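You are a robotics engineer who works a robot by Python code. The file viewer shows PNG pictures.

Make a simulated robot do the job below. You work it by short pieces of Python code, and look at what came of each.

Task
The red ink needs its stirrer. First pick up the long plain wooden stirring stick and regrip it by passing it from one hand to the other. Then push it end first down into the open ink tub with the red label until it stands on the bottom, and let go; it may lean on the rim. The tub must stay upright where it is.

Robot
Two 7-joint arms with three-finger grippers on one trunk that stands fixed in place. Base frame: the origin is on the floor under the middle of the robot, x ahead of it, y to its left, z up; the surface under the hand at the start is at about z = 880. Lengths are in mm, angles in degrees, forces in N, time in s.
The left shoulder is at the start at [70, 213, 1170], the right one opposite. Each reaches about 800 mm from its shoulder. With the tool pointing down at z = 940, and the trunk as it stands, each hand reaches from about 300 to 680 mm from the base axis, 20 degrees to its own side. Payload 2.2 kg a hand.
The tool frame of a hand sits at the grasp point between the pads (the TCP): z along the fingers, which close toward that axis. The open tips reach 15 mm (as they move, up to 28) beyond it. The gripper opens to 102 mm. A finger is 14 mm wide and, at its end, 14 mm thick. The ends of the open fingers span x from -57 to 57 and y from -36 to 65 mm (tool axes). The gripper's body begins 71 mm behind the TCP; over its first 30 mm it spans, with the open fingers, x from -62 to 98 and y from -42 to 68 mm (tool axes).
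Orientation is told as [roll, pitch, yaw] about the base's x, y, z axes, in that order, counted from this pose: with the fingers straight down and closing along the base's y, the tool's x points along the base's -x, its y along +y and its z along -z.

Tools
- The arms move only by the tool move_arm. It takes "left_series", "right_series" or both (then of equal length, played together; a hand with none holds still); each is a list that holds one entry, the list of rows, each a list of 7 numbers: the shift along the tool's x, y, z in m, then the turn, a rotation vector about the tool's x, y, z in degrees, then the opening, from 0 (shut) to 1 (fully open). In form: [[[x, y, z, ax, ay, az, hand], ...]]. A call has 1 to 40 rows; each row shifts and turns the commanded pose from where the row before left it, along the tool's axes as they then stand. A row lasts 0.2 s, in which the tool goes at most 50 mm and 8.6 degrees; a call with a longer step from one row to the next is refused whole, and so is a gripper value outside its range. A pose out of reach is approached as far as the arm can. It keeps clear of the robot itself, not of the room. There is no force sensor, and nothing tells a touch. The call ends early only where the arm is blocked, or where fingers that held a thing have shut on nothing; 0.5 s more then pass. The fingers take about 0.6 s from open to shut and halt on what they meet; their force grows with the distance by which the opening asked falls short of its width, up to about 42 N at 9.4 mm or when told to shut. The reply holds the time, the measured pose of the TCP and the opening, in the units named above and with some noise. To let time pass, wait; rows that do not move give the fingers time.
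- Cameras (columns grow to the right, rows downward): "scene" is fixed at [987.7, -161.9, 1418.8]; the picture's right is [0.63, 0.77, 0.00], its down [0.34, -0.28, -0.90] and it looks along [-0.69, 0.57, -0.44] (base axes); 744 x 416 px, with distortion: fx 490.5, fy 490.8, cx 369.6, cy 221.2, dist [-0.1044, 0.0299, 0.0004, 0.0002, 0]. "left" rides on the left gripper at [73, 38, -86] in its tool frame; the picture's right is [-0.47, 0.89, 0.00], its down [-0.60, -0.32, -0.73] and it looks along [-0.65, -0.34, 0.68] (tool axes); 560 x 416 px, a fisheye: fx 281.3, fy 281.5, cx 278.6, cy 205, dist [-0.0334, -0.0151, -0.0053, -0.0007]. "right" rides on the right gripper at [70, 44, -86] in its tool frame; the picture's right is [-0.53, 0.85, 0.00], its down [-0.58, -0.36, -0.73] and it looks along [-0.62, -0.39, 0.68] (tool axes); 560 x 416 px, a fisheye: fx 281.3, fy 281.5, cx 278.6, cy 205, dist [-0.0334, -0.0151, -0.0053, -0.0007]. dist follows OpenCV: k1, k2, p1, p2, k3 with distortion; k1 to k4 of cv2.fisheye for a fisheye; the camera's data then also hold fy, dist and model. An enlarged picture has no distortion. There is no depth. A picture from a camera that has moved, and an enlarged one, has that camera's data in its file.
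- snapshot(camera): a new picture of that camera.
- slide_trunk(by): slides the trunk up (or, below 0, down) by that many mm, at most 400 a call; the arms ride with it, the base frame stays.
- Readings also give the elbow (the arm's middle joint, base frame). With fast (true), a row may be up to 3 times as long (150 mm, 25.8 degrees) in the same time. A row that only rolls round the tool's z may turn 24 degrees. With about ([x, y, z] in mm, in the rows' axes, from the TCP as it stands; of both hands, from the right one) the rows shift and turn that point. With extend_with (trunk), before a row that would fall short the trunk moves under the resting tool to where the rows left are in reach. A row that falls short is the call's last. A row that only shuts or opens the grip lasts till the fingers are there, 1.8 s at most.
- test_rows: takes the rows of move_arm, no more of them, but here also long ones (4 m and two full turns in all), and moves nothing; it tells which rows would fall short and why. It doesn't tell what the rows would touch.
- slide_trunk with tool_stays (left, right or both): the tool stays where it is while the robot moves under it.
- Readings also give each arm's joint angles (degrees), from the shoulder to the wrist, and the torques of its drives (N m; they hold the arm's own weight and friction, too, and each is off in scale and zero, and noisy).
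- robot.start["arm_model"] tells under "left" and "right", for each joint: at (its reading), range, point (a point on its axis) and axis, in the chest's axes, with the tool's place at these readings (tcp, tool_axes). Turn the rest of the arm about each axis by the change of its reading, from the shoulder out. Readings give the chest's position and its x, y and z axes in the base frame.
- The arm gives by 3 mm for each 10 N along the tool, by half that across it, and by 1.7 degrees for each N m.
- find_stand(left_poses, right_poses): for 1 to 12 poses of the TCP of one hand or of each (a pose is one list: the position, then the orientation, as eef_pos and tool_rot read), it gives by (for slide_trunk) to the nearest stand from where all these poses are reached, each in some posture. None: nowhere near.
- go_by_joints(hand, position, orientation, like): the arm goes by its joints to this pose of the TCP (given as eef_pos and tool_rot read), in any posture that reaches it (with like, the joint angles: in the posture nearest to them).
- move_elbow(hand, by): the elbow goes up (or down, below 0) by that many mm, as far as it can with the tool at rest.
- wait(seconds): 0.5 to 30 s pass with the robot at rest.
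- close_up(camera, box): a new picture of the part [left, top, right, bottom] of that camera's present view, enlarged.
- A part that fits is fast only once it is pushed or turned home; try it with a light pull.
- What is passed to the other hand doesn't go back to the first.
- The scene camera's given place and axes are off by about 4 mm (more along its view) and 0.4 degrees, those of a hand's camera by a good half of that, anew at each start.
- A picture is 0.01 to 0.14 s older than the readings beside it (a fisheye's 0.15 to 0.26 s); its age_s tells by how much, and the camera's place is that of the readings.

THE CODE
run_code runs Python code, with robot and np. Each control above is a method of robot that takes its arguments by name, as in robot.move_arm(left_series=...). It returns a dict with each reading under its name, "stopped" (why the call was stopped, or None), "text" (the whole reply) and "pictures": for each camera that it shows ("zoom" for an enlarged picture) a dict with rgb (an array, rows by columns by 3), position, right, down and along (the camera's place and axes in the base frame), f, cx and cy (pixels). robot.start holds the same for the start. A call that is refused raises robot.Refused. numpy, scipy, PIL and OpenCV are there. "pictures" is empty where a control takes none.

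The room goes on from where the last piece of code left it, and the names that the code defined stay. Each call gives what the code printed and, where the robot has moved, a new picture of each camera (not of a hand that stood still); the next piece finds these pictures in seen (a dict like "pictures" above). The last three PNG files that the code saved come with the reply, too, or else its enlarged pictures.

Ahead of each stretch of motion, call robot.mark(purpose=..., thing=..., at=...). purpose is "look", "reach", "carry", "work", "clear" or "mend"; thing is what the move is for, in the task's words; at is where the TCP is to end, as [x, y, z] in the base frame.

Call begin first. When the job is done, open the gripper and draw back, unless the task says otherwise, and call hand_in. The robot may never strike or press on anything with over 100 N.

Request:
begin()

```text
The code runs in /workdir/runs/start0.
time: 0.0
left_eef_pos: [286.9, 380.4, 1288.8]
left_tool_rot: [0.0, -0.1, 0.1]
left_grip_width: 100.0
left_joint angles: [15.4, 132.2, 15.3, 96.3, 138.2, -111.7, 16.1]
left_joint torques: [3.78, 8.58, 4.73, -4.21, -0.04, 0.04, 0.03]
left_elbow: [42.3, 434.0, 1380.1]
right_eef_pos: [409.3, 59.2, 1261.5]
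right_tool_rot: [-0.1, 0.1, 0.0]
right_grip_width: 99.7
right_joint angles: [124.2, -3.0, -76.2, 60.2, -63.5, 115.2, -106.5]
right_joint torques: [15.37, 3.43, 5.69, -1.29, -0.01, -0.18, -0.07]
right_elbow: [314.8, -170.3, 1345.4]
trunk travel left (down, up): [-708.0, 232.0]
chest position: [-0.5, 0.8, 1171.2]
chest axes: [[1.0, 0.0, 0.0], [0.0, 1.0, 0.0], [0.0, 0.0, 1.0]]
at 0 s; pictures: scene, right, left
```

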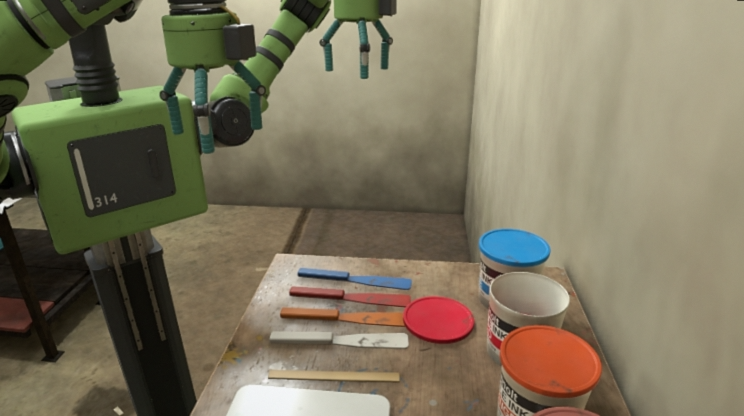

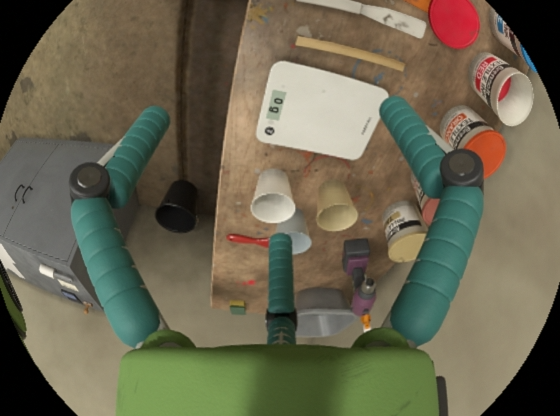

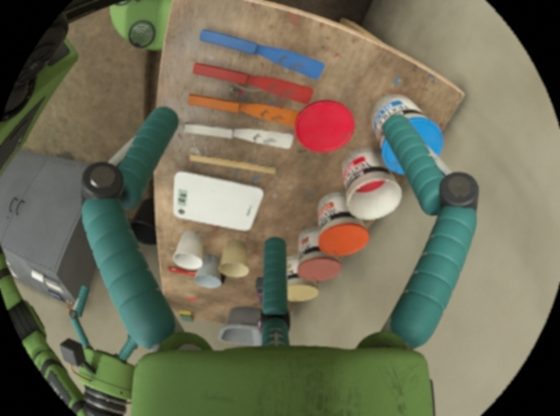

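```python
import json
s=robot.start
print(s.keys())
for k,v in s['pictures'].items():
    print(k,{a:(b if a!='rgb' else b.shape) for a,b in v.items()})
print(json.dumps(s['arm_model'],default=str))
z=robot.close_up(camera='scene',box=[240,330,430,416]); z1=z['pictures']['zoom']
print({a:(b if a!='rgb' else b.shape) for a,b in z1.items()})
z=robot.close_up(camera='scene',box=[450,220,640,416]); z2=z['pictures']['zoom']
z=robot.close_up(camera='right',box=[270,0,430,110]); z3=z['pictures']['zoom']
print({a:(b if a!='rgb' else b.shape) for a,b in z3.items()})
```

```text
dict_keys(['stopped', 'text', 'time', 'left_eef_pos', 'left_tool_rot', 'left_grip_width', 'left_joint angles', 'left_joint torques', 'left_elbow', 'right_eef_pos', 'right_tool_rot', 'right_grip_width', 'right_joint angles', 'right_joint torques', 'right_elbow', 'trunk travel left (down, up)', 'chest position', 'chest axes', 'pictures', 'arm_model'])
scene {'position': array([ 987.7, -161.9, 1418.8]), 'right': array([0.634 , 0.7734, 0.    ]), 'down': array([ 0.3409, -0.2794, -0.8976]), 'along': array([-0.6942,  0.5691, -0.4408]), 'f': 490.5, 'cx': 369.6, 'cy': 221.2, 'fy': 490.8, 'dist': array([-0.1044,  0.0299,  0.0004,  0.0002,  0.    ]), 'model': 'radial', 'age_s': 0.089, 'rgb': (416, 744, 3)}
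right {'position': array([ 339.4,  102.3, 1347.1]), 'right': array([0.5342, 0.8453, 0.0009]), 'down': array([ 0.5761, -0.3649,  0.7314]), 'along': array([ 0.6185, -0.3902, -0.682 ]), 'f': 281.3, 'cx': 278.6, 'cy': 205.0, 'fy': 281.5, 'dist': array([-0.0334, -0.0151, -0.0053, -0.0007]), 'model': 'fisheye', 'age_s': 0.226, 'rgb': (416, 560, 3)}
left {'position': array([ 214.8,  418.7, 1374.4]), 'right': array([4.642e-01, 8.858e-01, 5.000e-04]), 'down': array([ 0.6035, -0.3166,  0.7318]), 'along': array([ 0.6484, -0.3394, -0.6815]), 'f': 281.3, 'cx': 278.6, 'cy': 205.0, 'fy': 281.5, 'dist': array([-0.0334, -0.0151, -0.0053, -0.0007]), 'model': 'fisheye', 'age_s': 0.19, 'rgb': (416, 560, 3)}
{"left": {"at": [15.4, 132.24, 15.31, 96.25, 138.19, -111.74, 16.12], "range": [[-66.0, 170.0], [-23.0, 147.0], [-147.0, 147.0], [2.0, 144.0], [-164.0, 164.0], [-115.0, 115.0], [-172.0, 172.0]], "point": [[70.0, 146.2, 0.0], [70.0, 213.3, 0.0], [53.9, 280.3, 58.6], [41.4, 431.5, 208.2], [118.5, 429.2, 261.2], [287.4, 380.5, 331.5], [287.5, 380.5, 276.5]], "axis": [[0.0, -1.0, 0.0], [0.9641, 0.0, 0.2655], [0.1785, -0.7404, -0.6481], [0.4442, 0.6483, -0.6183], [-0.8922, 0.2571, -0.3714], [-0.2766, -0.961, -0.0008], [-0.0013, -0.0004, 1.0]], "slides": [false, false, false, false, false, false, false], "tcp": [287.7, 380.6, 118.0], "tool_axes": [[-1.0, -0.0011, -0.0013], [-0.0011, 1.0, 0.0004], [0.0013, 0.0004, -1.0]]}, "right": {"at": [124.22, -2.95, -76.18, 60.25, -63.5, 115.16, -106.54], "range": [[-66.0, 170.0], [-23.0, 147.0], [-147.0, 147.0], [2.0, 144.0], [-164.0, 164.0], [-115.0, 115.0], [-172.0, 172.0]], "point": [[70.0, -146.2, 0.0], [70.0, -213.3, 0.0], [144.7, -208.6, 50.8], [314.0, -169.9, 174.3], [360.0, -105.1, 223.8], [408.7, 59.1, 304.4], [408.7, 59.1, 249.4]], "axis": [[0.0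, -1.0, 0.0], [0.5624, 0.0, -0.8268], [0.8258, 0.0515, 0.5617], [-0.536, -0.2385, 0.8098], [0.2573, 0.8675, 0.4257], [-0.9588, 0.2842, 0.0002], [0.0, 0.0006, -1.0]], "slides": [false, false, false, false, false, false, false], "tcp": [408.7, 59.2, 90.9], "tool_axes": [[-1.0, -0.0005, 0.0], [-0.0005, 1.0, 0.0006], [0.0, 0.0006, -1.0]]}}
{'position': array([ 987.7, -161.9, 1418.8]), 'right': array([0.634 , 0.7734, 0.    ]), 'down': array([ 0.3409, -0.2794, -0.8976]), 'along': array([-0.6942,  0.5691, -0.4408]), 'f': 1880.3, 'cx': 508.5, 'cy': -382.9, 'age_s': 0.089, 'rgb': (417, 744, 3)}
{'position': array([ 339.4,  102.3, 1347.1]), 'right': array([0.5342, 0.8453, 0.0009]), 'down': array([ 0.5761, -0.3649,  0.7314]), 'along': array([ 0.6185, -0.3902, -0.682 ]), 'f': 643.9, 'cx': 24.8, 'cy': 755.3, 'age_s': 0.226, 'rgb': (560, 560, 3)}
at 0 s; pictures: 002_zoom.png, 003_zoom.png, 004_zoom.png
```

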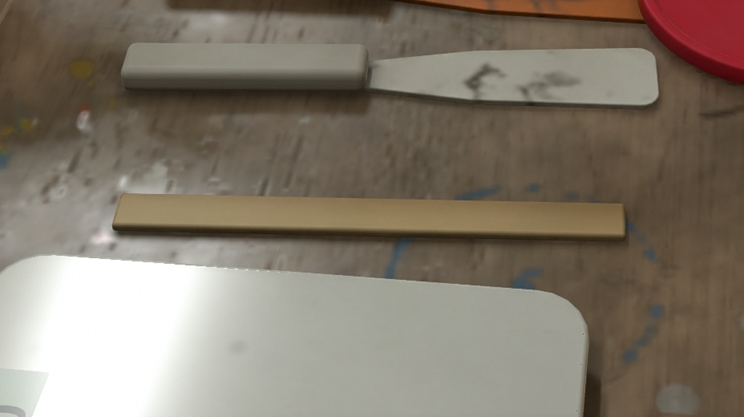

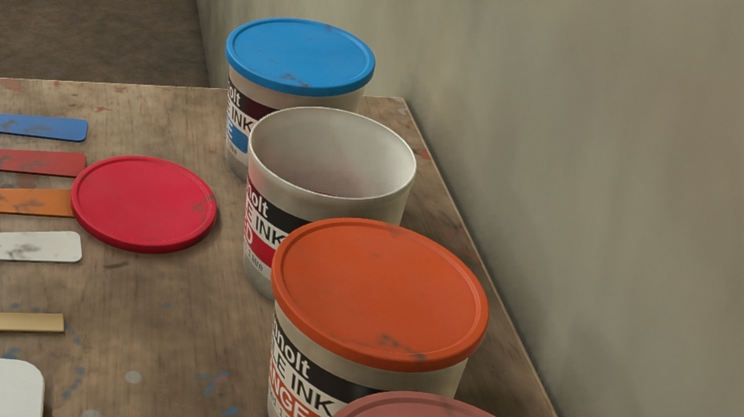

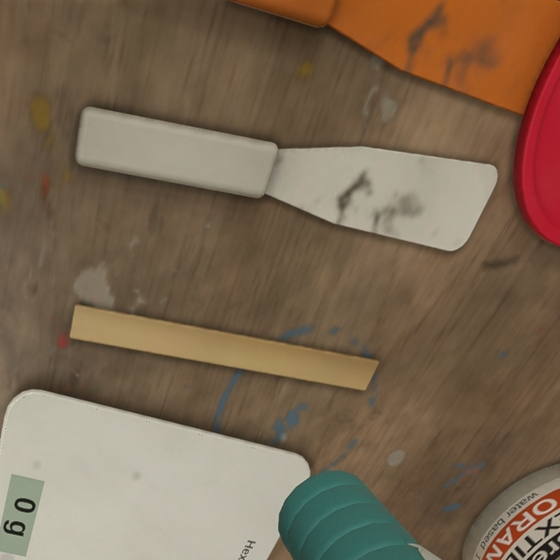

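```python
z4=robot.close_up(camera='left',box=[175,120,295,210])['pictures']['zoom']
z5=robot.close_up(camera='left',box=[320,135,430,235])['pictures']['zoom']
z6=robot.close_up(camera='right',box=[455,40,550,135])['pictures']['zoom']
for z in (z2,z4,z5,z6): print({a:(b if a!='rgb' else b.shape) for a,b in z.items()})
```

```text
{'position': array([ 987.7, -161.9, 1418.8]), 'right': array([0.634 , 0.7734, 0.    ]), 'down': array([ 0.3409, -0.2794, -0.8976]), 'along': array([-0.6942,  0.5691, -0.4408]), 'f': 997.7, 'cx': 2.1, 'cy': 2.5, 'age_s': 0.089, 'rgb': (417, 744, 3)}
{'position': array([ 214.8,  418.7, 1374.4]), 'right': array([4.642e-01, 8.858e-01, 5.000e-04]), 'down': array([ 0.6035, -0.3166,  0.7318]), 'along': array([ 0.6484, -0.3394, -0.6815]), 'f': 1207.8, 'cx': 486.6, 'cy': 467.8, 'age_s': 0.19, 'rgb': (560, 560, 3)}
{'position': array([ 214.8,  418.7, 1374.4]), 'right': array([4.642e-01, 8.858e-01, 5.000e-04]), 'down': array([ 0.6035, -0.3166,  0.7318]), 'along': array([ 0.6484, -0.3394, -0.6815]), 'f': 1180.0, 'cx': -175.3, 'cy': 378.5, 'age_s': 0.19, 'rgb': (560, 560, 3)}
{'position': array([ 339.4,  102.3, 1347.1]), 'right': array([0.5342, 0.8453, 0.0009]), 'down': array([ 0.5761, -0.3649,  0.7314]), 'along': array([ 0.6185, -0.3902, -0.682 ]), 'f': 304.2, 'cx': -92.4, 'cy': 652.1, 'age_s': 0.226, 'rgb': (560, 560, 3)}
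at 0 s; pictures: 005_zoom.png, 006_zoom.png, 007_zoom.png
```

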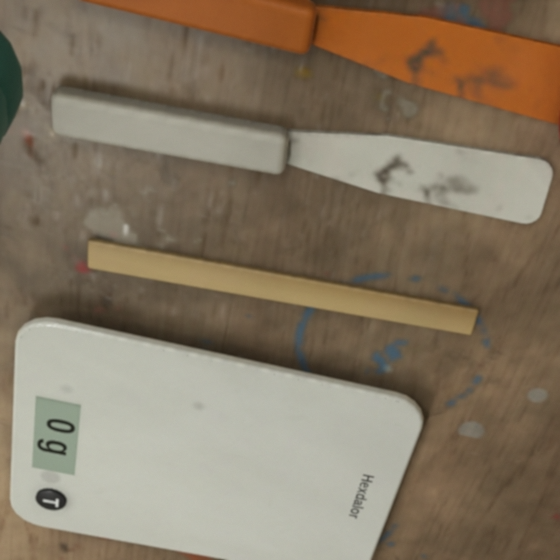

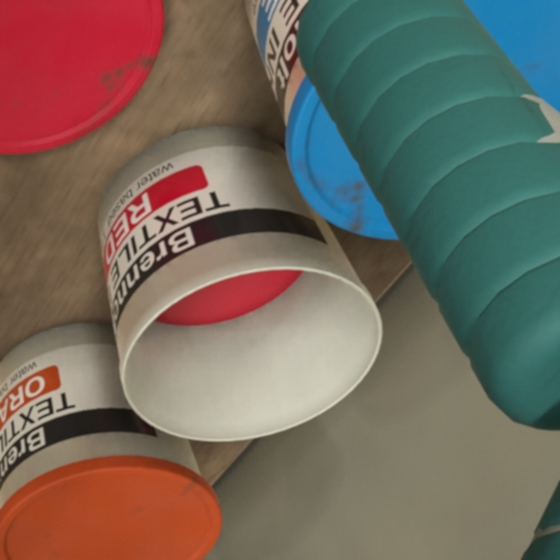

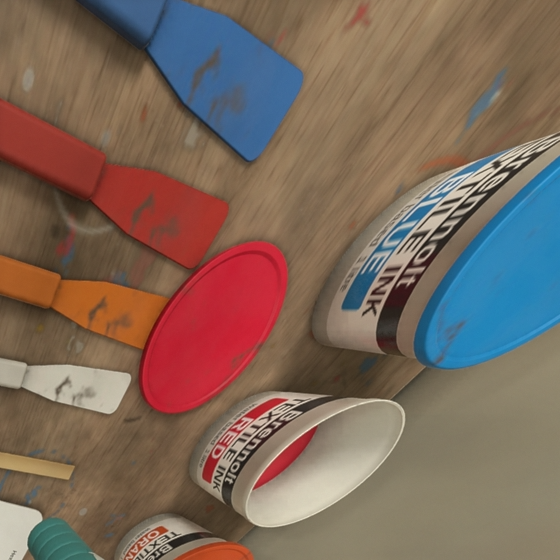

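```python
import cv2
from scipy.spatial.transform import Rotation as Rot
from scipy.optimize import least_squares
np.set_printoptions(precision=1,suppress=True)
def ray(p,u,v):
    if 'model' in p:
        K=np.array([[p['f'],0,p['cx']],[0,p['fy'],p['cy']],[0,0,1.]])
        pt=np.array([[[u,v]]],float)
        if p['model']=='fisheye': x,y=cv2.fisheye.undistortPoints(pt,K,np.array(p['dist'],float))[0,0]
        else: x,y=cv2.undistortPoints(pt,K,np.array(p['dist'],float))[0,0]
    else: x,y=(u-p['cx'])/p['f'],(v-p['cy'])/p['f']
    d=x*p['right']+y*p['down']+p['along']
    return np.array(p['position'],float),d/np.linalg.norm(d)
def proj(p,P):
    P=np.atleast_2d(np.array(P,float))-p['position']
    C=np.stack([P@p['right'],P@p['down'],P@p['along']],1)
    if 'model' in p:
        K=np.array([[p['f'],0,p['cx']],[0,p['fy'],p['cy']],[0,0,1.]])
        if p['model']=='fisheye': return cv2.fisheye.projectPoints(C[None],np.zeros(3),np.zeros(3),K,np.array(p['dist'],float))[0][0]
        return cv2.projectPoints(C,np.zeros(3),np.zeros(3),K,np.array(p['dist'],float))[0][:,0]
    return np.stack([p['cx']+p['f']*C[:,0]/C[:,2],p['cy']+p['f']*C[:,1]/C[:,2]],1)
def tri(*obs):
    A=np.zeros((3,3));b=np.zeros(3);rs=[ray(*o) for o in obs]
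    for o,d in rs:
        M=np.eye(3)-np.outer(d,d);A+=M;b+=M@o
    P=np.linalg.solve(A,b)
    return P,[round(float(np.linalg.norm(np.cross(P-o,d))),1) for o,d in rs]
def onz(p,u,v,z):
    o,d=ray(p,u,v);return o+d*(z-o[2])/d[2]
cs=[tri((z1,120,193.5),(z3,76,305),(z4,89,240)),
tri((z1,112,226),(z3,70,337),(z4,88,268)),
tri((z1,624,204),(z3,379,361),(z4,478,310)),
tri((z1,626,236),(z3,366,390),(z4,472,335))]
for c in cs: print(c)
print('red spot',tri((z3,63,341),(z4,82,268)))
print('yellow',tri((z1,81,68),(z3,40,111)))
print('grey spot',tri((z1,679,398),(z3,396,457),(z4,471,429)))
print('scale corner',tri((z1,570,303),(z3,304,462),(z4,417,402)))
rim2=[(248,145),(262,119),(290,108),(330,108),(370,119),(403,141),(416,167),(404,190),(370,200),(330,198),(290,186),(260,166)]
rim5=[(121,375),(135,335),(180,296),(230,274),(290,266),(345,280),(381,325),(365,375),(310,418),(230,441),(170,434),(132,408)]
rim6=[(246,505),(262,470),(305,426),(360,401),(395,403),(405,420),(385,462),(330,508),(270,527)]
def res(x):
    r=[]
    for p,rim in ((z2,rim2),(z5,rim5),(z6,rim6)):
        for u,v in rim:
            P=onz(p,u,v,x[2]); r.append(np.hypot(*(P[:2]-x[:2]))-x[3])
    return r
f=least_squares(res,[700,400,1000,55]);print(f.x,f.fun)
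```

```text
(array([443.3,  77.8, 881.3]), [4.6, 3.7, 2.3])
(array([456.4,  66.4, 881.3]), [5.2, 3.9, 2.9])
(array([574.9, 228.2, 879.8]), [6.0, 4.1, 3.0])
(array([588.3, 217.4, 879.9]), [5.7, 4.0, 3.0])
red spot (array([453.9,  60.5, 882.4]), [1.8, 1.8])
yellow (array([359.3, 104.5, 875.3]), [4.2, 4.2])
grey spot (array([646.6, 199.3, 879.4]), [14.4, 25.3, 17.8])
scale corner (array([608.3, 170.5, 890.7]), [6.1, 5.5, 1.9])
[660.5 413.3 992.4  59.9] [-6.7 -4.8  0.2  4.5  7.   7.   6.3  5.2  1.4 -2.3 -4.9 -6.5  2.6  2.3
  0.5 -0.5 -1.9 -4.1 -5.  -4.9 -4.  -0.6  1.3  2.2  2.   4.9  8.8  3.3
 -1.7 -3.6 -3.9 -2.2 -2.2]
at 0 s; pictures: none, as the robot has not moved
```

```python
g1=robot.close_up(camera='scene',box=[140,50,290,160])['pictures']['zoom']
g2=robot.close_up(camera='scene',box=[300,0,420,85])['pictures']['zoom']
g3=robot.close_up(camera='scene',box=[255,360,315,392])['pictures']['zoom']
for z in (g1,g2,g3): print({a:(b if a!='rgb' else b.shape) for a,b in z.items() if a in('f','cx','cy','rgb')})
```

```text
{'f': 1763.5, 'cx': 943.2, 'cy': 637.6, 'rgb': (417, 744, 3)}
{'f': 2295.3, 'cx': 418.1, 'cy': 1059.1, 'rgb': (417, 744, 3)}
{'f': 5925.5, 'cx': 1409.5, 'cy': -1687.0, 'rgb': (417, 744, 3)}
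at 0 s; pictures: 008_zoom.png, 009_zoom.png, 010_zoom.png
```

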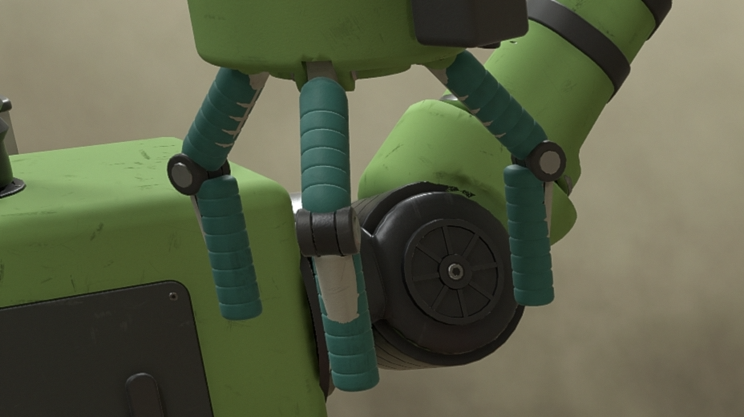

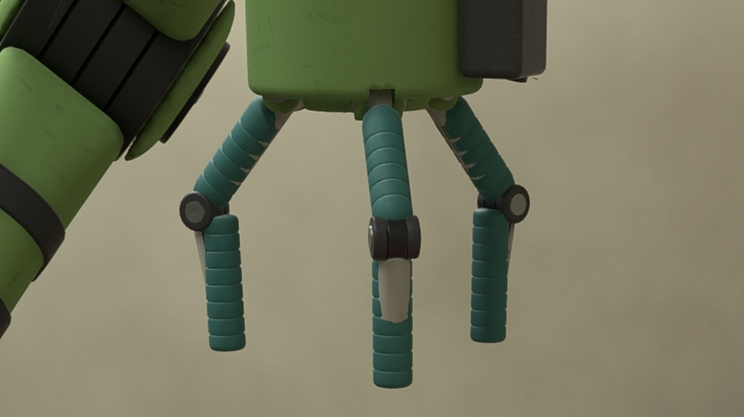

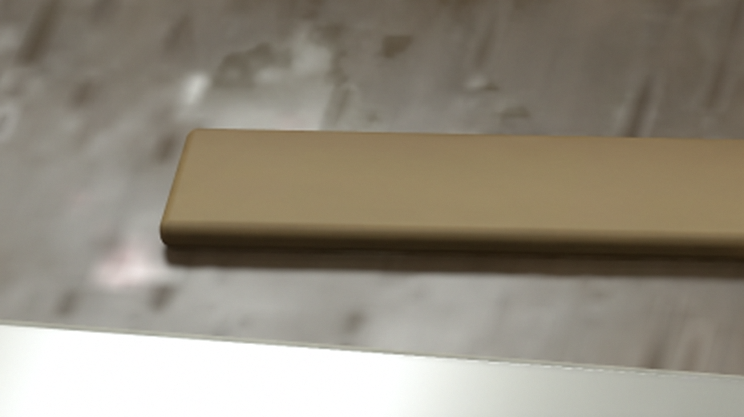

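```python
R0=np.diag([-1.,1,-1])
def Rof(rpy): return Rot.from_euler('xyz',rpy,degrees=True).as_matrix()@R0
def rpyof(R): return Rot.from_matrix(R@R0).as_euler('xyz',degrees=True)
def pose(r,h): return np.array(r[h+'_eef_pos'],float),Rof(r[h+'_tool_rot'])
FD=np.array([[.866,-.5],[-.866,-.5],[0,1.]])
def tips(p,R,r=57,z=15.5): return np.array([p+R@np.array([*(r*d),z]) for d in FD])
tR=tips(*pose(s,'right'));tL=tips(*pose(s,'left'))
print(proj(g1,tR),proj(g2,tL))
# knuckles of the finger in its own plane
def inplane(p,u,v,P0,n):
    o,d=ray(p,u,v);return o+d*((P0-o)@n)/(d@n)
pl,Rl=pose(s,'left');pr,Rr=pose(s,'right')
for uv in [(228,349),(203,210),(222,215),(265,110),(240,150),(272,97)]:
    P=inplane(g2,*uv,pl,Rl@np.array([.5,.866,0]));q=Rl.T@(P-pl);print(uv,np.hypot(*q[:2]).round(1),q[2].round(1))
for uv in [(535,303),(540,160),(525,166),(460,65),(495,110),(440,66)]:
    P=inplane(g1,*uv,pr,Rr@np.array([1.,0,0]));q=Rr.T@(P-pr);print(uv,np.hypot(*q[:2]).round(1),q[2].round(1))
print(proj(s['pictures']['right'],tR),proj(s['pictures']['left'],tL))
AM=s['arm_model']
def fk(h,q,chest=np.array([-.5,.8,1171.2])):
    m=AM[h];R=np.eye(3);t=np.zeros(3);pts=[]
    for i in range(7):
        a=np.array(m['axis'][i]);a=a/np.linalg.norm(a);p=np.array(m['point'][i])
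        pts.append(R@p+t+chest)
        Ri=Rot.from_rotvec(a*np.radians(q[i]-m['at'][i])).as_matrix()
        t=t+R@(p-Ri@p);R=R@Ri
    return R@np.array(m['tcp'])+t+chest,R@np.array(m['tool_axes']).T,np.array(pts)
def ik(h,p,R,q0,chest=np.array([-.5,.8,1171.2]),w=0.02):
    rg=np.array(AM[h]['range']);q0=np.clip(q0,rg[:,0]+.01,rg[:,1]-.01)
    def r(q):
        P,Q,_=fk(h,q,chest);return np.r_[P-p,Rot.from_matrix(Q@R.T).as_rotvec()*300,w*(q-q0)]
    f=least_squares(r,q0,bounds=(rg[:,0],rg[:,1]));return f.x,np.linalg.norm(f.fun[:6])
print(ik('right',np.array([495,120,905.]),Rof([0,0,49]),np.array(s['right_joint angles'])))
print(ik('right',np.array([495,120,905.]),Rof([0,0,-131]),np.array(s['right_joint angles'])+[0,0,0,0,0,0,130]))
```

```text
[[236.4 317.4]
 [348.5 385.6]
 [522.7 305.7]] [[213.4 356.4]
 [374.  391.8]
 [467.4 349.3]]
(228, 349) 50.7 12.5
(203, 210) 58.9 -37.1
(222, 215) 51.2 -35.7
(265, 110) 32.5 -72.2
(240, 150) 43.0 -58.4
(272, 97) 29.6 -76.6
(535, 303) 61.9 15.4
(540, 160) 69.4 -34.7
(525, 166) 63.4 -33.3
(460, 65) 43.5 -69.1
(495, 110) 54.3 -53.3
(440, 66) 36.3 -69.4
[[163.4 121.7]
 [283.6 239.2]
 [394.  113.4]] [[163.5 112.5]
 [274.1 238.8]
 [394.5 120.4]]
(array([  88. ,  -12.2,  -99.1,   54.2,  -86.5,   81.8, -162.7]), np.float64(0.011071521759825778))
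(array([ 88.3, -12.2, -99.7,  54.2, -85.8,  81.4,  17.3]), np.float64(0.004945816493161833))
at 0 s; pictures: none, as the robot has not moved
```

```python
from scipy.spatial.transform import Slerp
def stickframe(psi,e):
    psi,e=np.radians([psi,e]);u=np.array([np.cos(e)*np.cos(psi),np.cos(e)*np.sin(psi),np.sin(e)])
    n=np.array([np.sin(e)*np.cos(psi),np.sin(e)*np.sin(psi),-np.cos(e)]);return u,n
def rightpose(A,u,n,sR=70):
    x=-u;z=n;y=np.cross(z,x);return A+u*sR-26*z-5.25*y,np.stack([x,y,z],1)
def leftpose(A,u,n,sL=170,al=30,z0=5):
    a=np.radians(al);z=np.cos(a)*n-np.sin(a)*u;x=np.cos(a)*u+np.sin(a)*n;y=np.cross(z,x)
    return A+u*sL-z0*z-5.25*y,np.stack([x,y,z],1)
def follow(h,q,p1,R1,N=10):
    p0,Q,_=fk(h,q);sl=Slerp([0,1],Rot.from_matrix([Q,R1]));worst=0
    for t in np.linspace(0,1,N+1)[1:]:
        q,e=ik(h,p0+(p1-p0)*t,sl(t).as_matrix(),q);worst=max(worst,e)
    return q,round(worst,1)
A0=np.array([450,72,878.]);u0,n0=stickframe(48.9,0)
qR,e=follow('right',np.array(s['right_joint angles']),*rightpose(A0,u0,n0));print(qR,e)
for G,psi,el in [((470,90,1030),49,20),((450,70,1030),60,20),((450,70,1030),70,20),((450,70,1030),60,35),((480,110,1030),49,35),((480,110,1050),49,45)]:
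    u,n=stickframe(psi,el);A=np.array(G)-70*u
    q1,e1=follow('right',qR,*rightpose(A,u,n));q2,e2=follow('left',np.array(s['left_joint angles']),*leftpose(A,u,n))
    print(G,psi,el);print('  R',q1,e1,'elb',fk('right',q1)[2][3],'wr',fk('right',q1)[2][5]);print('  L',q2,e2,'elb',fk('left',q2)[2][3],'wr',fk('left',q2)[2][5])
    u,n=stickframe(40,90)
    q3,e3=follow('left',q2,*leftpose(np.array([660,413,1020.]),u,n));q4,e4=follow('left',q3,*leftpose(np.array([660,413,880.]),u,n))
    print('  over',q3,e3,' in',q4,e4,fk('left',q4)[2][3])
for nm,p,uv,z in [('scale',z3,(45,390),893),('scale',z3,(290,453),893),('knife',z3,(80,162),885),('knife',z3,(260,197),885)]:
    P=onz(p,*uv,z)-A0;print(nm,(P@u0).round(1),(P@np.cross([0,0,1],u0)).round(1))
```

```text
[  86.4  -13.1  -96.7   51.5  -89.1   83.2 -164.1] 0.0
(470, 90, 1030) 49 20
  R [  99.9   12.2  -85.8   95.8  -91.4   78.9 -143.9] 0.0 elb [ 365.6 -248.1 1224.9] wr [ 420.2   24.8 1255.1]
  L [-66.  147.   70.9  76.7 120.6 -89.1 -90.8] 4.7 elb [ 317.9  355.7 1271.5] wr [ 547.8  196.3 1279.3]
  over [-50.1 135.1  52.3  84.7  58.1 -70.4 -97. ] 0.0  in [-63.6 133.6  47.6  90.4  43.3 -65.7 -78.1] 0.0 [ 278.1  418.  1253. ]
(450, 70, 1030) 60 20
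  R [  98.5   17.5  -84.1  101.7  -88.8   78.5 -154.5] 0.0 elb [ 362.  -276.1 1218.2] wr [ 413.6   -3.5 1255.1]
  L [-53.7 147.   55.2  88.5 130.6 -77.4 -78.7] 0.0 elb [ 293.3  358.6 1315.4] wr [ 511.4  186.9 1279.4]
  over [-41.2 142.   35.1  84.7  66.6 -61.2 -91.7] 0.0  in [-55.3 141.   31.7  90.4  49.1 -58.3 -70.1] 0.0 [ 283.8  392.4 1289.8]
(450, 70, 1030) 70 20
  R [  97.1   17.8  -82.7   99.2  -86.    78.6 -167.4] 0.0 elb [ 362.6 -277.6 1211.5] wr [ 426.9   -8.7 1255.1]
  L [-48.  145.4  49.3  94.9 132.9 -72.1 -69. ] 0.0 elb [ 275.5  367.6 1331.7] wr [ 490.1  195.8 1279.4]
  over [-39.6 144.   31.5  84.7  68.6 -59.  -90.6] 0.0  in [-53.9 142.9  28.4  90.4  50.3 -56.4 -68.2] 0.0 [ 285.4  385.1 1297.4]
(450, 70, 1030) 60 35
  R [  94.2   27.7  -83.8  115.4 -100.5   65.1 -148.7] 0.0 elb [ 348.9 -327.2 1194.8] wr [ 385.9  -51.6 1226.2]
  L [-65.9 147.   81.7  94.1 106.1 -96.2 -60.1] 0.1 elb [ 316.1  354.6 1277.2] wr [ 476.8  127.2 1305. ]
  over [ -57.2  132.    64.2   84.7   52.8  -75.5 -100.7] 0.0  in [-66.  132.2  51.6  90.4  42.  -67.3 -80. ] 0.0 [ 277.1  422.4 1244.1]
(480, 110, 1030) 49 35
  R [  96.5   17.3  -86.7  106.6 -106.4   67.2 -135.1] 0.0 elb [ 363.9 -274.7 1206.6] wr [ 393.8    2.9 1226.2]
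  L [-66.  147.   78.6  83.9 104.7 -94.9 -81.8] 0.5 elb [ 316.8  354.8 1275.1] wr [ 516.8  161.3 1305. ]
  over [ -56.5  132.3   63.2   84.7   53.3  -75.1 -100.3] 0.0  in [-66.  132.2  51.6  90.4  42.  -67.3 -80. ] 0.0 [ 277.1  422.4 1244.1]
(480, 110, 1050) 49 45
  R [  94.6   22.2  -85.4  114.7 -117.    62.6 -128.8] 0.0 elb [ 358.5 -299.8 1196.9] wr [ 372.8  -21.2 1219.4]
  L [ -66.   147.    86.1   91.4   95.7 -102.1  -74.5] 9.1 elb [ 315.6  354.4 1278.6] wr [ 478.6  132.9 1330.5]
  over [ -61.6  130.8   71.2   84.7   49.8  -78.2 -102.8] 0.0  in [-66.  132.2  51.6  90.4  42.  -67.3 -80. ] 0.0 [ 277.1  422.4 1244.1]
scale -14.8 -35.6
scale 158.7 -48.7
knife -15.2 73.1
knife 84.8 74.4
at 0 s; pictures: none, as the robot has not moved
```

```python
from PIL import Image
def cu(cam,box): return robot.close_up(camera=cam,box=[int(b) for b in box])['pictures']['zoom']
fR=[cu('right',b) for b in ([90,95,190,195],[240,225,320,305],[365,85,465,185])]
fL=[cu('left',b) for b in ([100,95,200,195],[235,225,315,305],[365,100,465,200])]
sc_a=cu('scene',[255,325,385,410]); sc_b=cu('scene',[345,325,475,410])
def cyl(p,R,r,zt,k,zs,rad=7):
    a=np.linspace(0,2*np.pi,60)
    return [p+np.stack([r*FD[k,0]+rad*np.cos(a),r*FD[k,1]+rad*np.sin(a),a*0+zt-z],1)@R.T for z in zs]
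def draw(pic,curves,col=(255,255,0),im=None):
    im=pic['rgb'].copy() if im is None else im
    for c in curves: cv2.polylines(im,[(proj(pic,c)*16).astype(np.int32)],False,col,1,cv2.LINE_AA,4)
    return im
rows_=[]
for F,(p,R) in ((fR,(pr,Rr)),(fL,(pl,Rl))):
    print(R.T@(F[0]['position']-p))
    rows_.append(np.hstack([draw(F[k],cyl(p,R,57,15.5,k,[1,20,40])) for k in range(3)]))
Image.fromarray(np.vstack(rows_)).save('f.png')
```

```text
[ 70.   43.  -85.6]
[ 71.9  38.4 -85.7]
at 0 s; pictures: f.png
```

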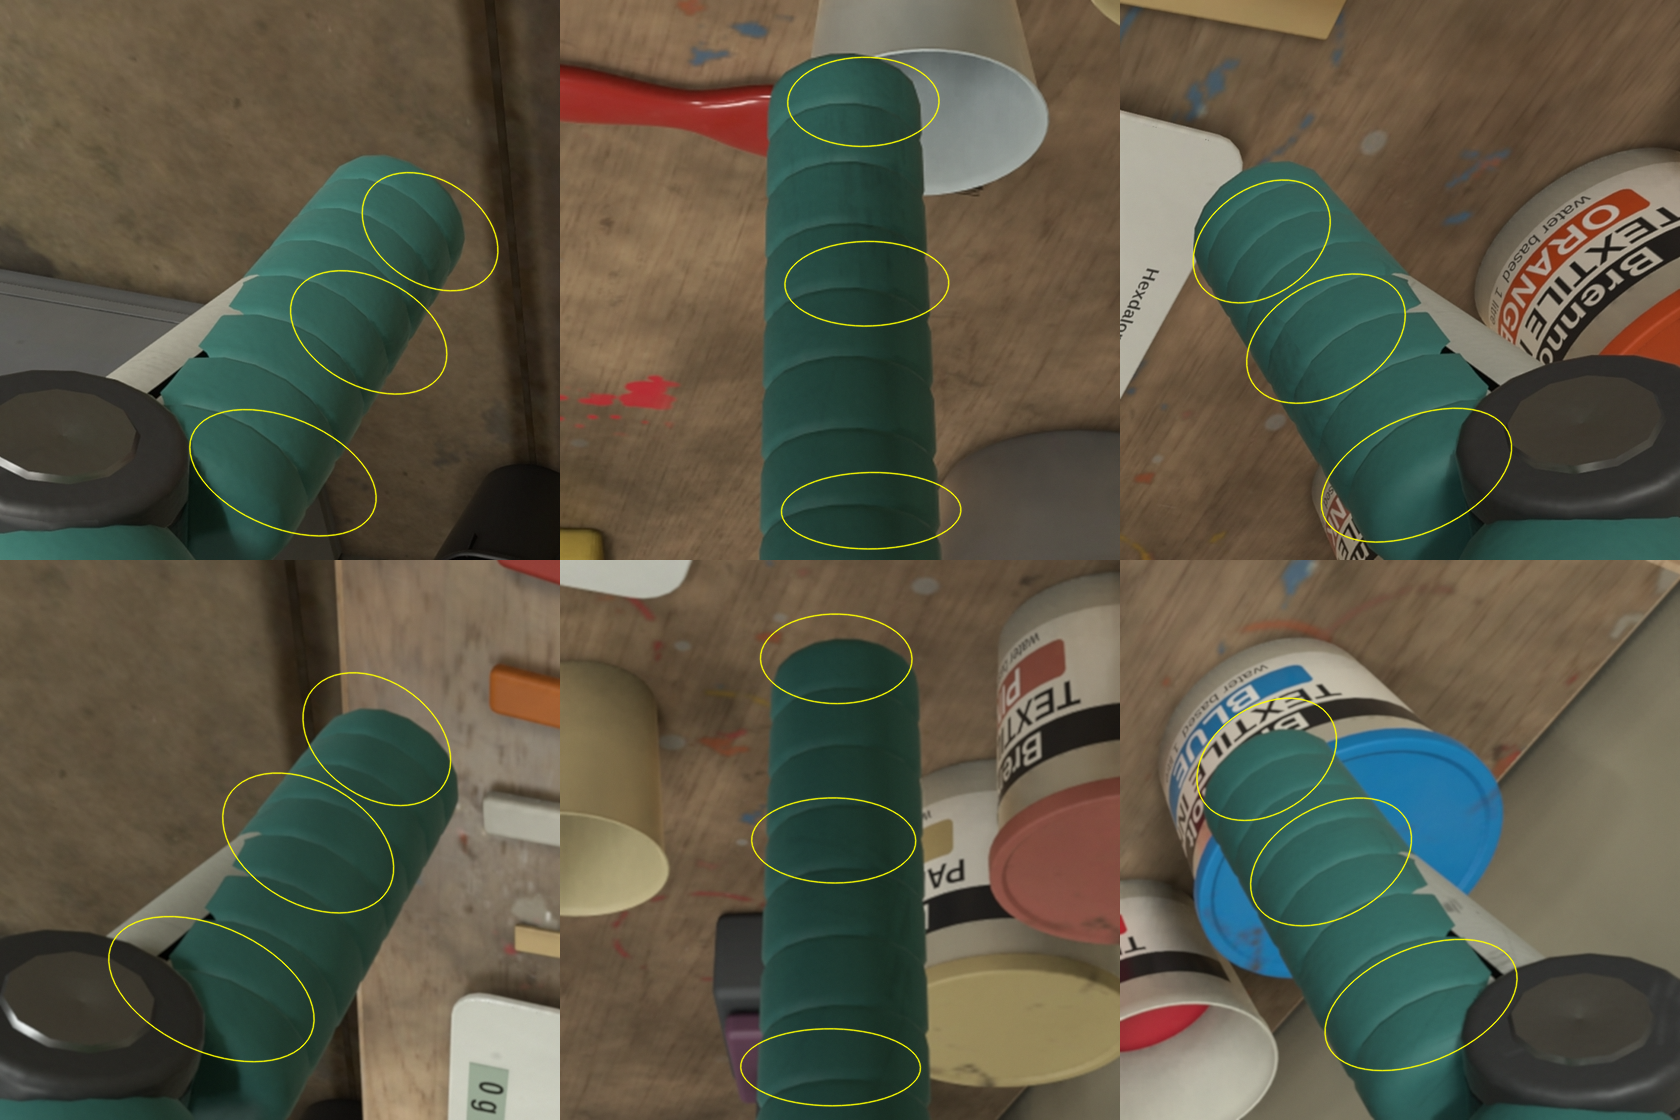

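```python
def camtool(pic,p,R): return R.T@(pic['position']-p),R.T@np.stack([pic['right'],pic['down'],pic['along']],1)
def corr(pic,x):
    C=np.stack([pic['right'],pic['down'],pic['along']],1);q=dict(pic)
    q['position']=pic['position']+C@x[:3];C2=C@Rot.from_rotvec(np.radians(x[3:6])).as_matrix()
    q['right'],q['down'],q['along']=C2.T;return q
def rays(p,uv):
    uv=np.array(uv,float);d=((uv[:,0]-p['cx'])/p['f'])[:,None]*p['right']+((uv[:,1]-p['cy'])/p['f'])[:,None]*p['down']+p['along']
    return p['position'],d/np.linalg.norm(d,axis=1)[:,None]
def fsd(pic,uv,p,R,r,zt,k,rad=7,rr=1.5):
    o,d=rays(pic,uv);o=R.T@(o-p);d=d@R;c=r*FD[k]
    t0=((c-o[:2])@d[:,:2].T)/np.sum(d[:,:2]**2,1)
    T=t0[:,None]+np.linspace(-14,14,113);P=o+d[:,None,:]*T[:,:,None]
    a=np.hypot(P[...,0]-c[0],P[...,1]-c[1])-(rad-rr);b=P[...,2]-(zt-rr)
    sd=np.hypot(np.maximum(a,0),np.maximum(b,0))+np.minimum(np.maximum(a,b),0)-rr
    i=sd.argmin(1);return sd.min(1),P[np.arange(len(i)),i,2]
def teal(pic):
    h=cv2.cvtColor(cv2.GaussianBlur(pic['rgb'],(3,3),0),cv2.COLOR_RGB2HSV)
    m=((h[...,0]>62)&(h[...,0]<98)&(h[...,1]>55)).astype(np.uint8)
    m=cv2.morphologyEx(m,cv2.MORPH_OPEN,np.ones((5,5)))
    c=np.vstack([c[:,0] for c in cv2.findContours(m,cv2.RETR_EXTERNAL,cv2.CHAIN_APPROX_NONE)[0] if len(c)>150])
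    H,W=m.shape;return c[(c[:,0]>2)&(c[:,1]>2)&(c[:,0]<W-3)&(c[:,1]<H-3)]
# tool poses consistent with the camera data
def toolfromcam(pic,h):
    t,C=CT[h];Cw=np.stack([pic['right'],pic['down'],pic['along']],1);R=Cw@C.T;return pic['position']-R@t,R
CT={'right':(np.array([70,44,-86.]),camtool(fR[0],pr,Rr)[1]),'left':(np.array([73,38,-86.]),camtool(fL[0],pl,Rl)[1])}
FO=[]
for ci,pics,h in ((1,fR,'right'),(2,fL,'left'),(0,[g1]*3,'right'),(0,[g2]*3,'left')):
    p,R=toolfromcam((fR if h=='right' else fL)[0],h)
    for k in range(3):
        pic=pics[k];uv=teal(pic);pc=pic if ci else corr(pic,np.array([0,0,0,-.1,-.33,0]))
        sd,z=fsd(pc,uv,p,R,57,15.5,k);ok=(abs(sd)<4.5)&(z>-5);uv=uv[ok];uv=uv[np.linspace(0,len(uv)-1,30).astype(int)]
        FO.append((ci,pic,uv,p,R,k))
PO=[[(0,z1,120,193.5),(1,z3,76,305),(2,z4,89,240)],[(0,z1,112,226),(1,z3,70,337),(2,z4,88,268)],[(0,z1,624,204),(1,z3,379,361),(2,z4,478,310)],[(0,z1,626,236),(1,z3,366,390),(2,z4,472,335)],
[(0,z1,81,68),(1,z3,40,111)],[(1,z3,63,341),(2,z4,82,268)],[(1,z3,396,457),(2,z4,538,395)],[(1,z3,305,70),(2,z4,304,72)],[(1,z3,136,476),(2,z4,199,406),(0,z1,238,347)],[(0,z1,679,398),(2,z4,471,429)]]
def bres(x,det=False):
    X=x[:18].reshape(3,6);r=[X[0]/[4,4,6,.4,.4,.4],X[1]/[2.3,2.3,3,.25,.25,.25],X[2]/[2.3,2.3,3,.25,.25,.25],[(x[18]-57)/.7,(x[19]-15.5)/.7]]
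    for ci,pic,uv,p,R,k in FO:
        e=fsd(corr(pic,X[ci]),uv,p,R,x[18],x[19],k)[0];r.append(e/(.6 if ci else 1.8))
        if det: print(ci,k,e.mean().round(2),e.std().round(2))
    for ob in PO:
        o2=[(corr(p,X[ci]),u,v) for ci,p,u,v in ob];P,e=tri(*o2)
        if det: print(P,e)
        for o in o2:
            a,d=ray(*o);r.append(np.cross(P-a,d)/.5)
    for ci,p,rim in ((0,z2,rim2),(2,z5,rim5),(1,z6,rim6)):
        pc=corr(p,X[ci]);e=np.array([np.hypot(*(onz(pc,u,v,x[22])[:2]-x[20:22]))-x[23] for u,v in rim]);r.append(e/1.5)
        if det: print(e)
    return np.concatenate(r)
f=least_squares(bres,np.r_[np.zeros(18),57,15.5,660,413,992,60],loss='soft_l1',diff_step=None,x_scale=1.)
np.set_printoptions(precision=2);X=f.x[:18].reshape(3,6);print(X,f.x[18:]);_=bres(f.x,True);xb=f.x.copy()
```

```text
[[ 0.14  0.7   1.95 -0.18 -0.44  0.24]
 [ 0.72  0.74  0.94 -0.12  0.12  0.05]
 [-0.26 -2.01 -3.87 -0.02  0.16  0.16]] [ 58.82  15.47 661.72 412.55 989.88  59.72]
1 0 -0.18 0.24
1 1 -0.15 0.16
1 2 -0.16 0.15
2 0 -0.16 0.11
2 1 -0.08 0.19
2 2 -0.08 0.11
0 0 -0.43 0.29
0 1 -0.42 0.8
0 2 -0.43 0.54
0 0 -0.64 0.43
0 1 -0.5 0.43
0 2 -0.57 0.46
[443.23  75.87 878.7 ] [0.5, 0.3, 0.3]
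[456.41  64.43 878.76] [0.3, 0.3, 0.4]
[574.73 227.11 878.1 ] [0.2, 0.3, 0.1]
[588.16 216.23 878.4 ] [0.0, 0.1, 0.1]
[360.36 100.88 875.69] [0.0, 0.0]
[456.26  59.63 876.47] [0.1, 0.1]
[648.73 226.61 873.99] [0.3, 0.3]
[419.   221.16 874.38] [0.1, 0.1]
[551.66  64.14 893.53] [0.5, 0.1, 0.4]
[654.78 180.49 875.11] [0.4, 0.4]
[ 0.57 -0.52  0.43  0.32 -0.2  -1.32 -0.82  0.98  0.49 -0.03  0.23  0.5 ]
[-0.36 -0.13 -0.72 -0.37 -0.19 -0.82 -0.22 -0.1  -0.72 -0.01 -0.22 -0.48]
[-1.41  0.04  4.55  1.28 -0.73  0.06  2.62  4.11 -0.32]
at 0 s; pictures: none, as the robot has not moved
```

```python
from scipy.interpolate import CubicSpline,PchipInterpolator
def ease(t): return t*t*(3-2*t)
def bez(P,t):
    P=[np.array(p,float) for p in P]
    while len(P)>1: P=[a*(1-t)+b*t for a,b in zip(P[:-1],P[1:])]
    return P[0]
def path(P,Ra,Rb,ga,gb,N,rw=(0,1),gw=(0,1),pw=(0,1)):
    sl=Slerp([0,1],Rot.from_matrix([Ra,Rb]));out=[]
    w=lambda t,a:ease(np.clip((t-a[0])/(a[1]-a[0]),0,1))
    for t in np.linspace(0,1,N+1): out.append((bez(P,w(t,pw)),sl(w(t,rw)).as_matrix(),ga+(gb-ga)*np.clip((t-gw[0])/(gw[1]-gw[0]),0,1)))
    return out
def torows(ps):
    rows=[]
    for (p,R,_),(p2,R2,g) in zip(ps[:-1],ps[1:]):
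        rows.append([float(v) for v in [*(R.T@(p2-p)/1000),*Rot.from_matrix(R.T@R2).as_rotvec(degrees=True),g]])
    a=np.array(rows);print('rows',len(a),'max step',(np.linalg.norm(a[:,:3],axis=1).max()*1000).round(1),np.linalg.norm(a[:,3:6],axis=1).max().round(1))
    return [rows]
A0=np.array([449.8,70.2,877.]);u0,n0=stickframe(49.0,0)
pg,Rg=rightpose(A0,u0,n0);print(pg)
pr,Rr=toolfromcam(fR[0],'right');pl,Rl=toolfromcam(fL[0],'left')
ph=pg+[0,0,40]
P1=path([pr,ph+[0,0,120],ph],Rr,Rg,1,.56,12,rw=(0,.9),gw=(.4,.8))
u1,n1=stickframe(55,20);A1=np.array([460,130,1000.])-70*u1
pR1,RR1=rightpose(A1,u1,n1);pL1,RL1=leftpose(A1,u1,n1)
P2=path([ph,pg],Rg,Rg,.56,.56,3);P3=path([pg,pg+[0,0,70],pR1],Rg,RR1,0,0,8)
print(robot.test_rows(right_series=torows(P1+P2[1:]+P3[1:]))['text'])
u2,n2=stickframe(42,90);pL2,RL2=leftpose(np.array([661.7,412.5,1020]),u2,n2)
Q1=path([pl,pL1-RL1[:,2]*150,pL1],Rl,RL1,1,.6,18);Q2=path([pL1,pL2],RL1,RL2,0,0,14);Q3=path([pL2,pL2-[0,0,143]],RL2,RL2,0,0,6)
print(robot.test_rows(left_series=torows(Q1+Q2[1:]+Q3[1:]))['text'])
print(follow('right',qR,pR1,RR1),follow('left',np.array(s['left_joint angles']),pL1,RL1))
```

```text
[499.69 119.59 903.  ]
rows 23 max step 44.1 6.8
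every row is in reach
rows 38 max step 35.0 10.4
every row is in reach
(array([  96.77,    6.  ,  -87.67,   91.84,  -93.69,   75.72, -147.79]), np.float64(0.0)) (array([-55.15, 143.96,  48.71,  84.17, 130.53, -76.46, -93.31]), np.float64(0.0))
at 0 s; pictures: scene
```

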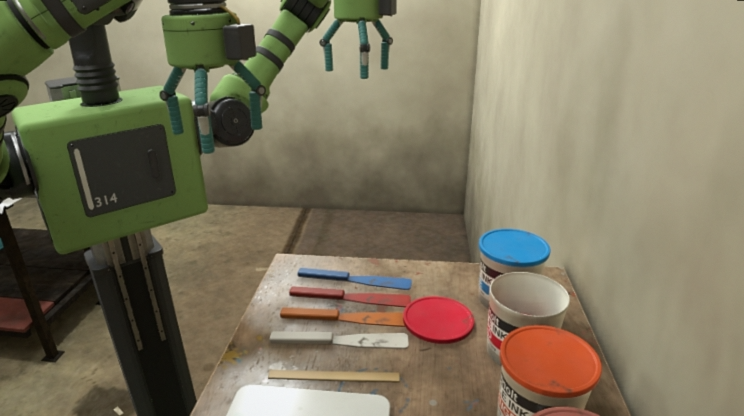

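```python
robot.mark(purpose='reach',thing='wooden stirring stick',at=pg.tolist())
r=robot.move_arm(right_series=torows(P1));print(r['text'])
h_s=cu('scene',[255,295,415,400])
h_r=cu('right',[150,110,400,340])
```

```text
rows 12 max step 44.1 6.8
time: 3.0
left_eef_pos: [286.8, 380.4, 1288.8]
left_tool_rot: [0.0, -0.1, 0.1]
left_grip_width: 100.0
left_joint angles: [15.4, 132.3, 15.3, 96.2, 138.2, -111.8, 16.1]
left_joint torques: [3.8, 8.58, 4.61, -4.39, -0.05, 0.0, 0.02]
left_elbow: [42.3, 434.0, 1380.1]
right_eef_pos: [497.9, 121.7, 944.5]
right_tool_rot: [0.2, 0.0, 48.8]
right_grip_width: 55.2
right_joint angles: [94.4, -13.0, -101.4, 53.2, -78.9, 82.6, -163.8]
right_joint torques: [17.84, -0.11, 6.14, -0.58, -0.01, -0.19, -0.11]
right_elbow: [357.9, -119.6, 1184.9]
right joints allow a turn about the tool's z of: [340.0, 0.0]
trunk travel left (down, up): [-708.0, 232.0]
chest position: [-0.5, 0.8, 1171.0]
chest axes: [[1.0, 0.0, 0.0], [0.0, 1.0, 0.0], [0.0, 0.0, 1.0]]
at 3 s; pictures: scene, right, 023_zoom.png, 024_zoom.png
```

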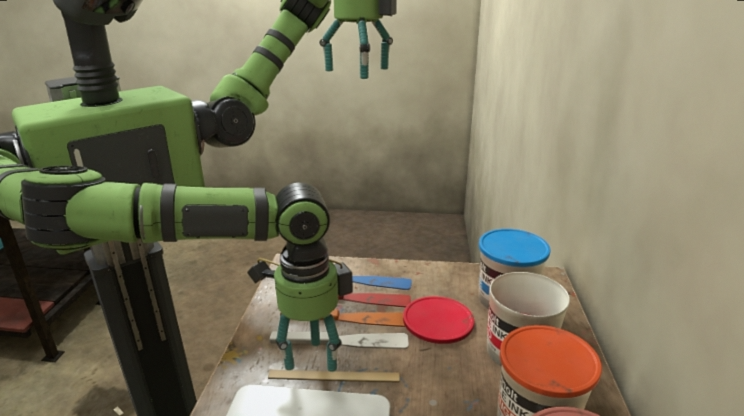

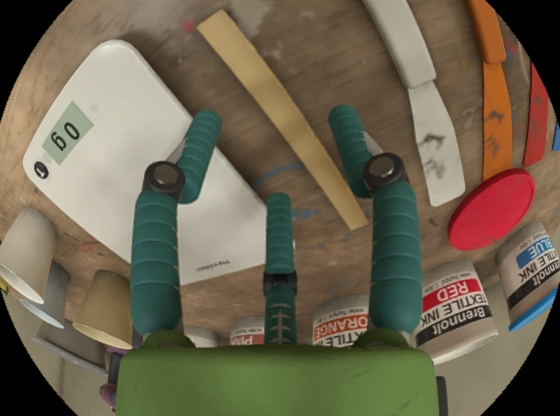

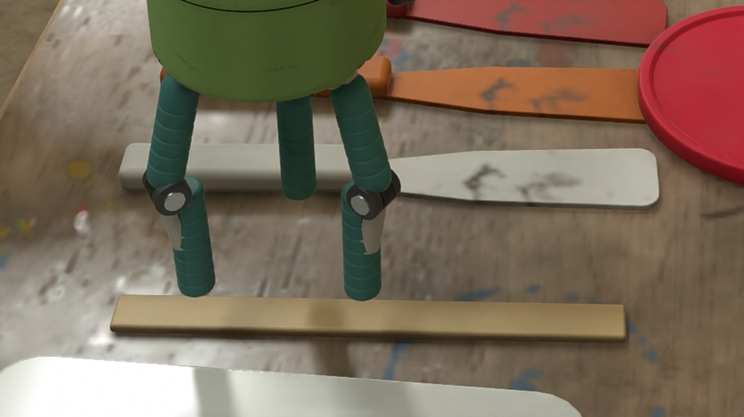

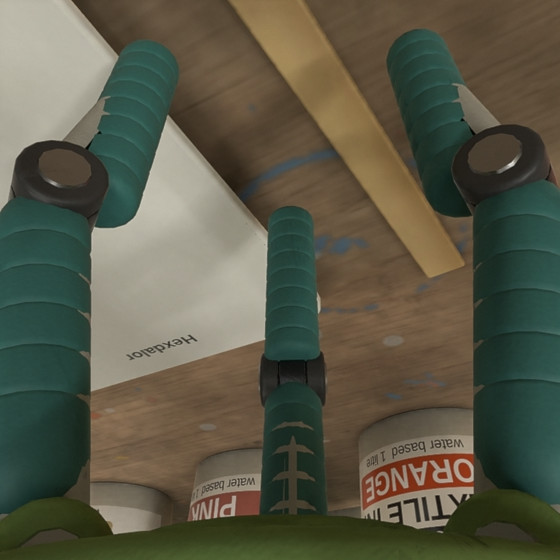

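```python
h_a=cu('right',[170,0,270,80]);h_b=cu('right',[310,170,390,250])
C0=np.array([[443.23,75.87,878.6],[456.41,64.43,878.6],[588.16,216.23,878.4],[574.73,227.11,878.4],[443.23,75.87,878.6]])
p,R=toolfromcam(h_r,'right');print(p,rpyof(R))
def fitfing(pic,x6,p,R,r0,z0,ks=(0,1,2),zmin=5):
    pc=corr(pic,x6);uv=teal(pic);S=[]
    for k in ks:
        sd,z=fsd(pc,uv,p,R,r0,z0,k);S.append((k,uv[(abs(sd)<3)&(z>zmin)]))
    f=least_squares(lambda x:np.concatenate([fsd(pc,u,p,R,x[0],x[1],k,rad=6.85)[0] for k,u in S])/.3,[r0,z0],loss='soft_l1');return f.x,f.fun.std()*.3
print(fitfing(h_r,X[1],p,R,36,26),fitfing(h_s,X[0],p,R,36,26))
ims=[draw(corr(q,X[1]),[C0]) for q in (h_a,h_b)]
Image.fromarray(np.hstack(ims)).save('a.png')
Image.fromarray(np.hstack([h_a['rgb'],h_b['rgb']])).save('b.png')
Image.fromarray(draw(corr(h_s,X[0]),[C0]+sum([cyl(p,R,36,26,k,[1]) for k in range(3)],[]))).save('c.png')
```

```text
[499.02 121.73 944.04] [ 0.06  0.02 48.82]
(array([36.23, 26.65]), np.float64(0.46575958375263055)) (array([36.12, 29.87]), np.float64(0.9612862678133437))
at 3 s; pictures: a.png, b.png, c.png
```

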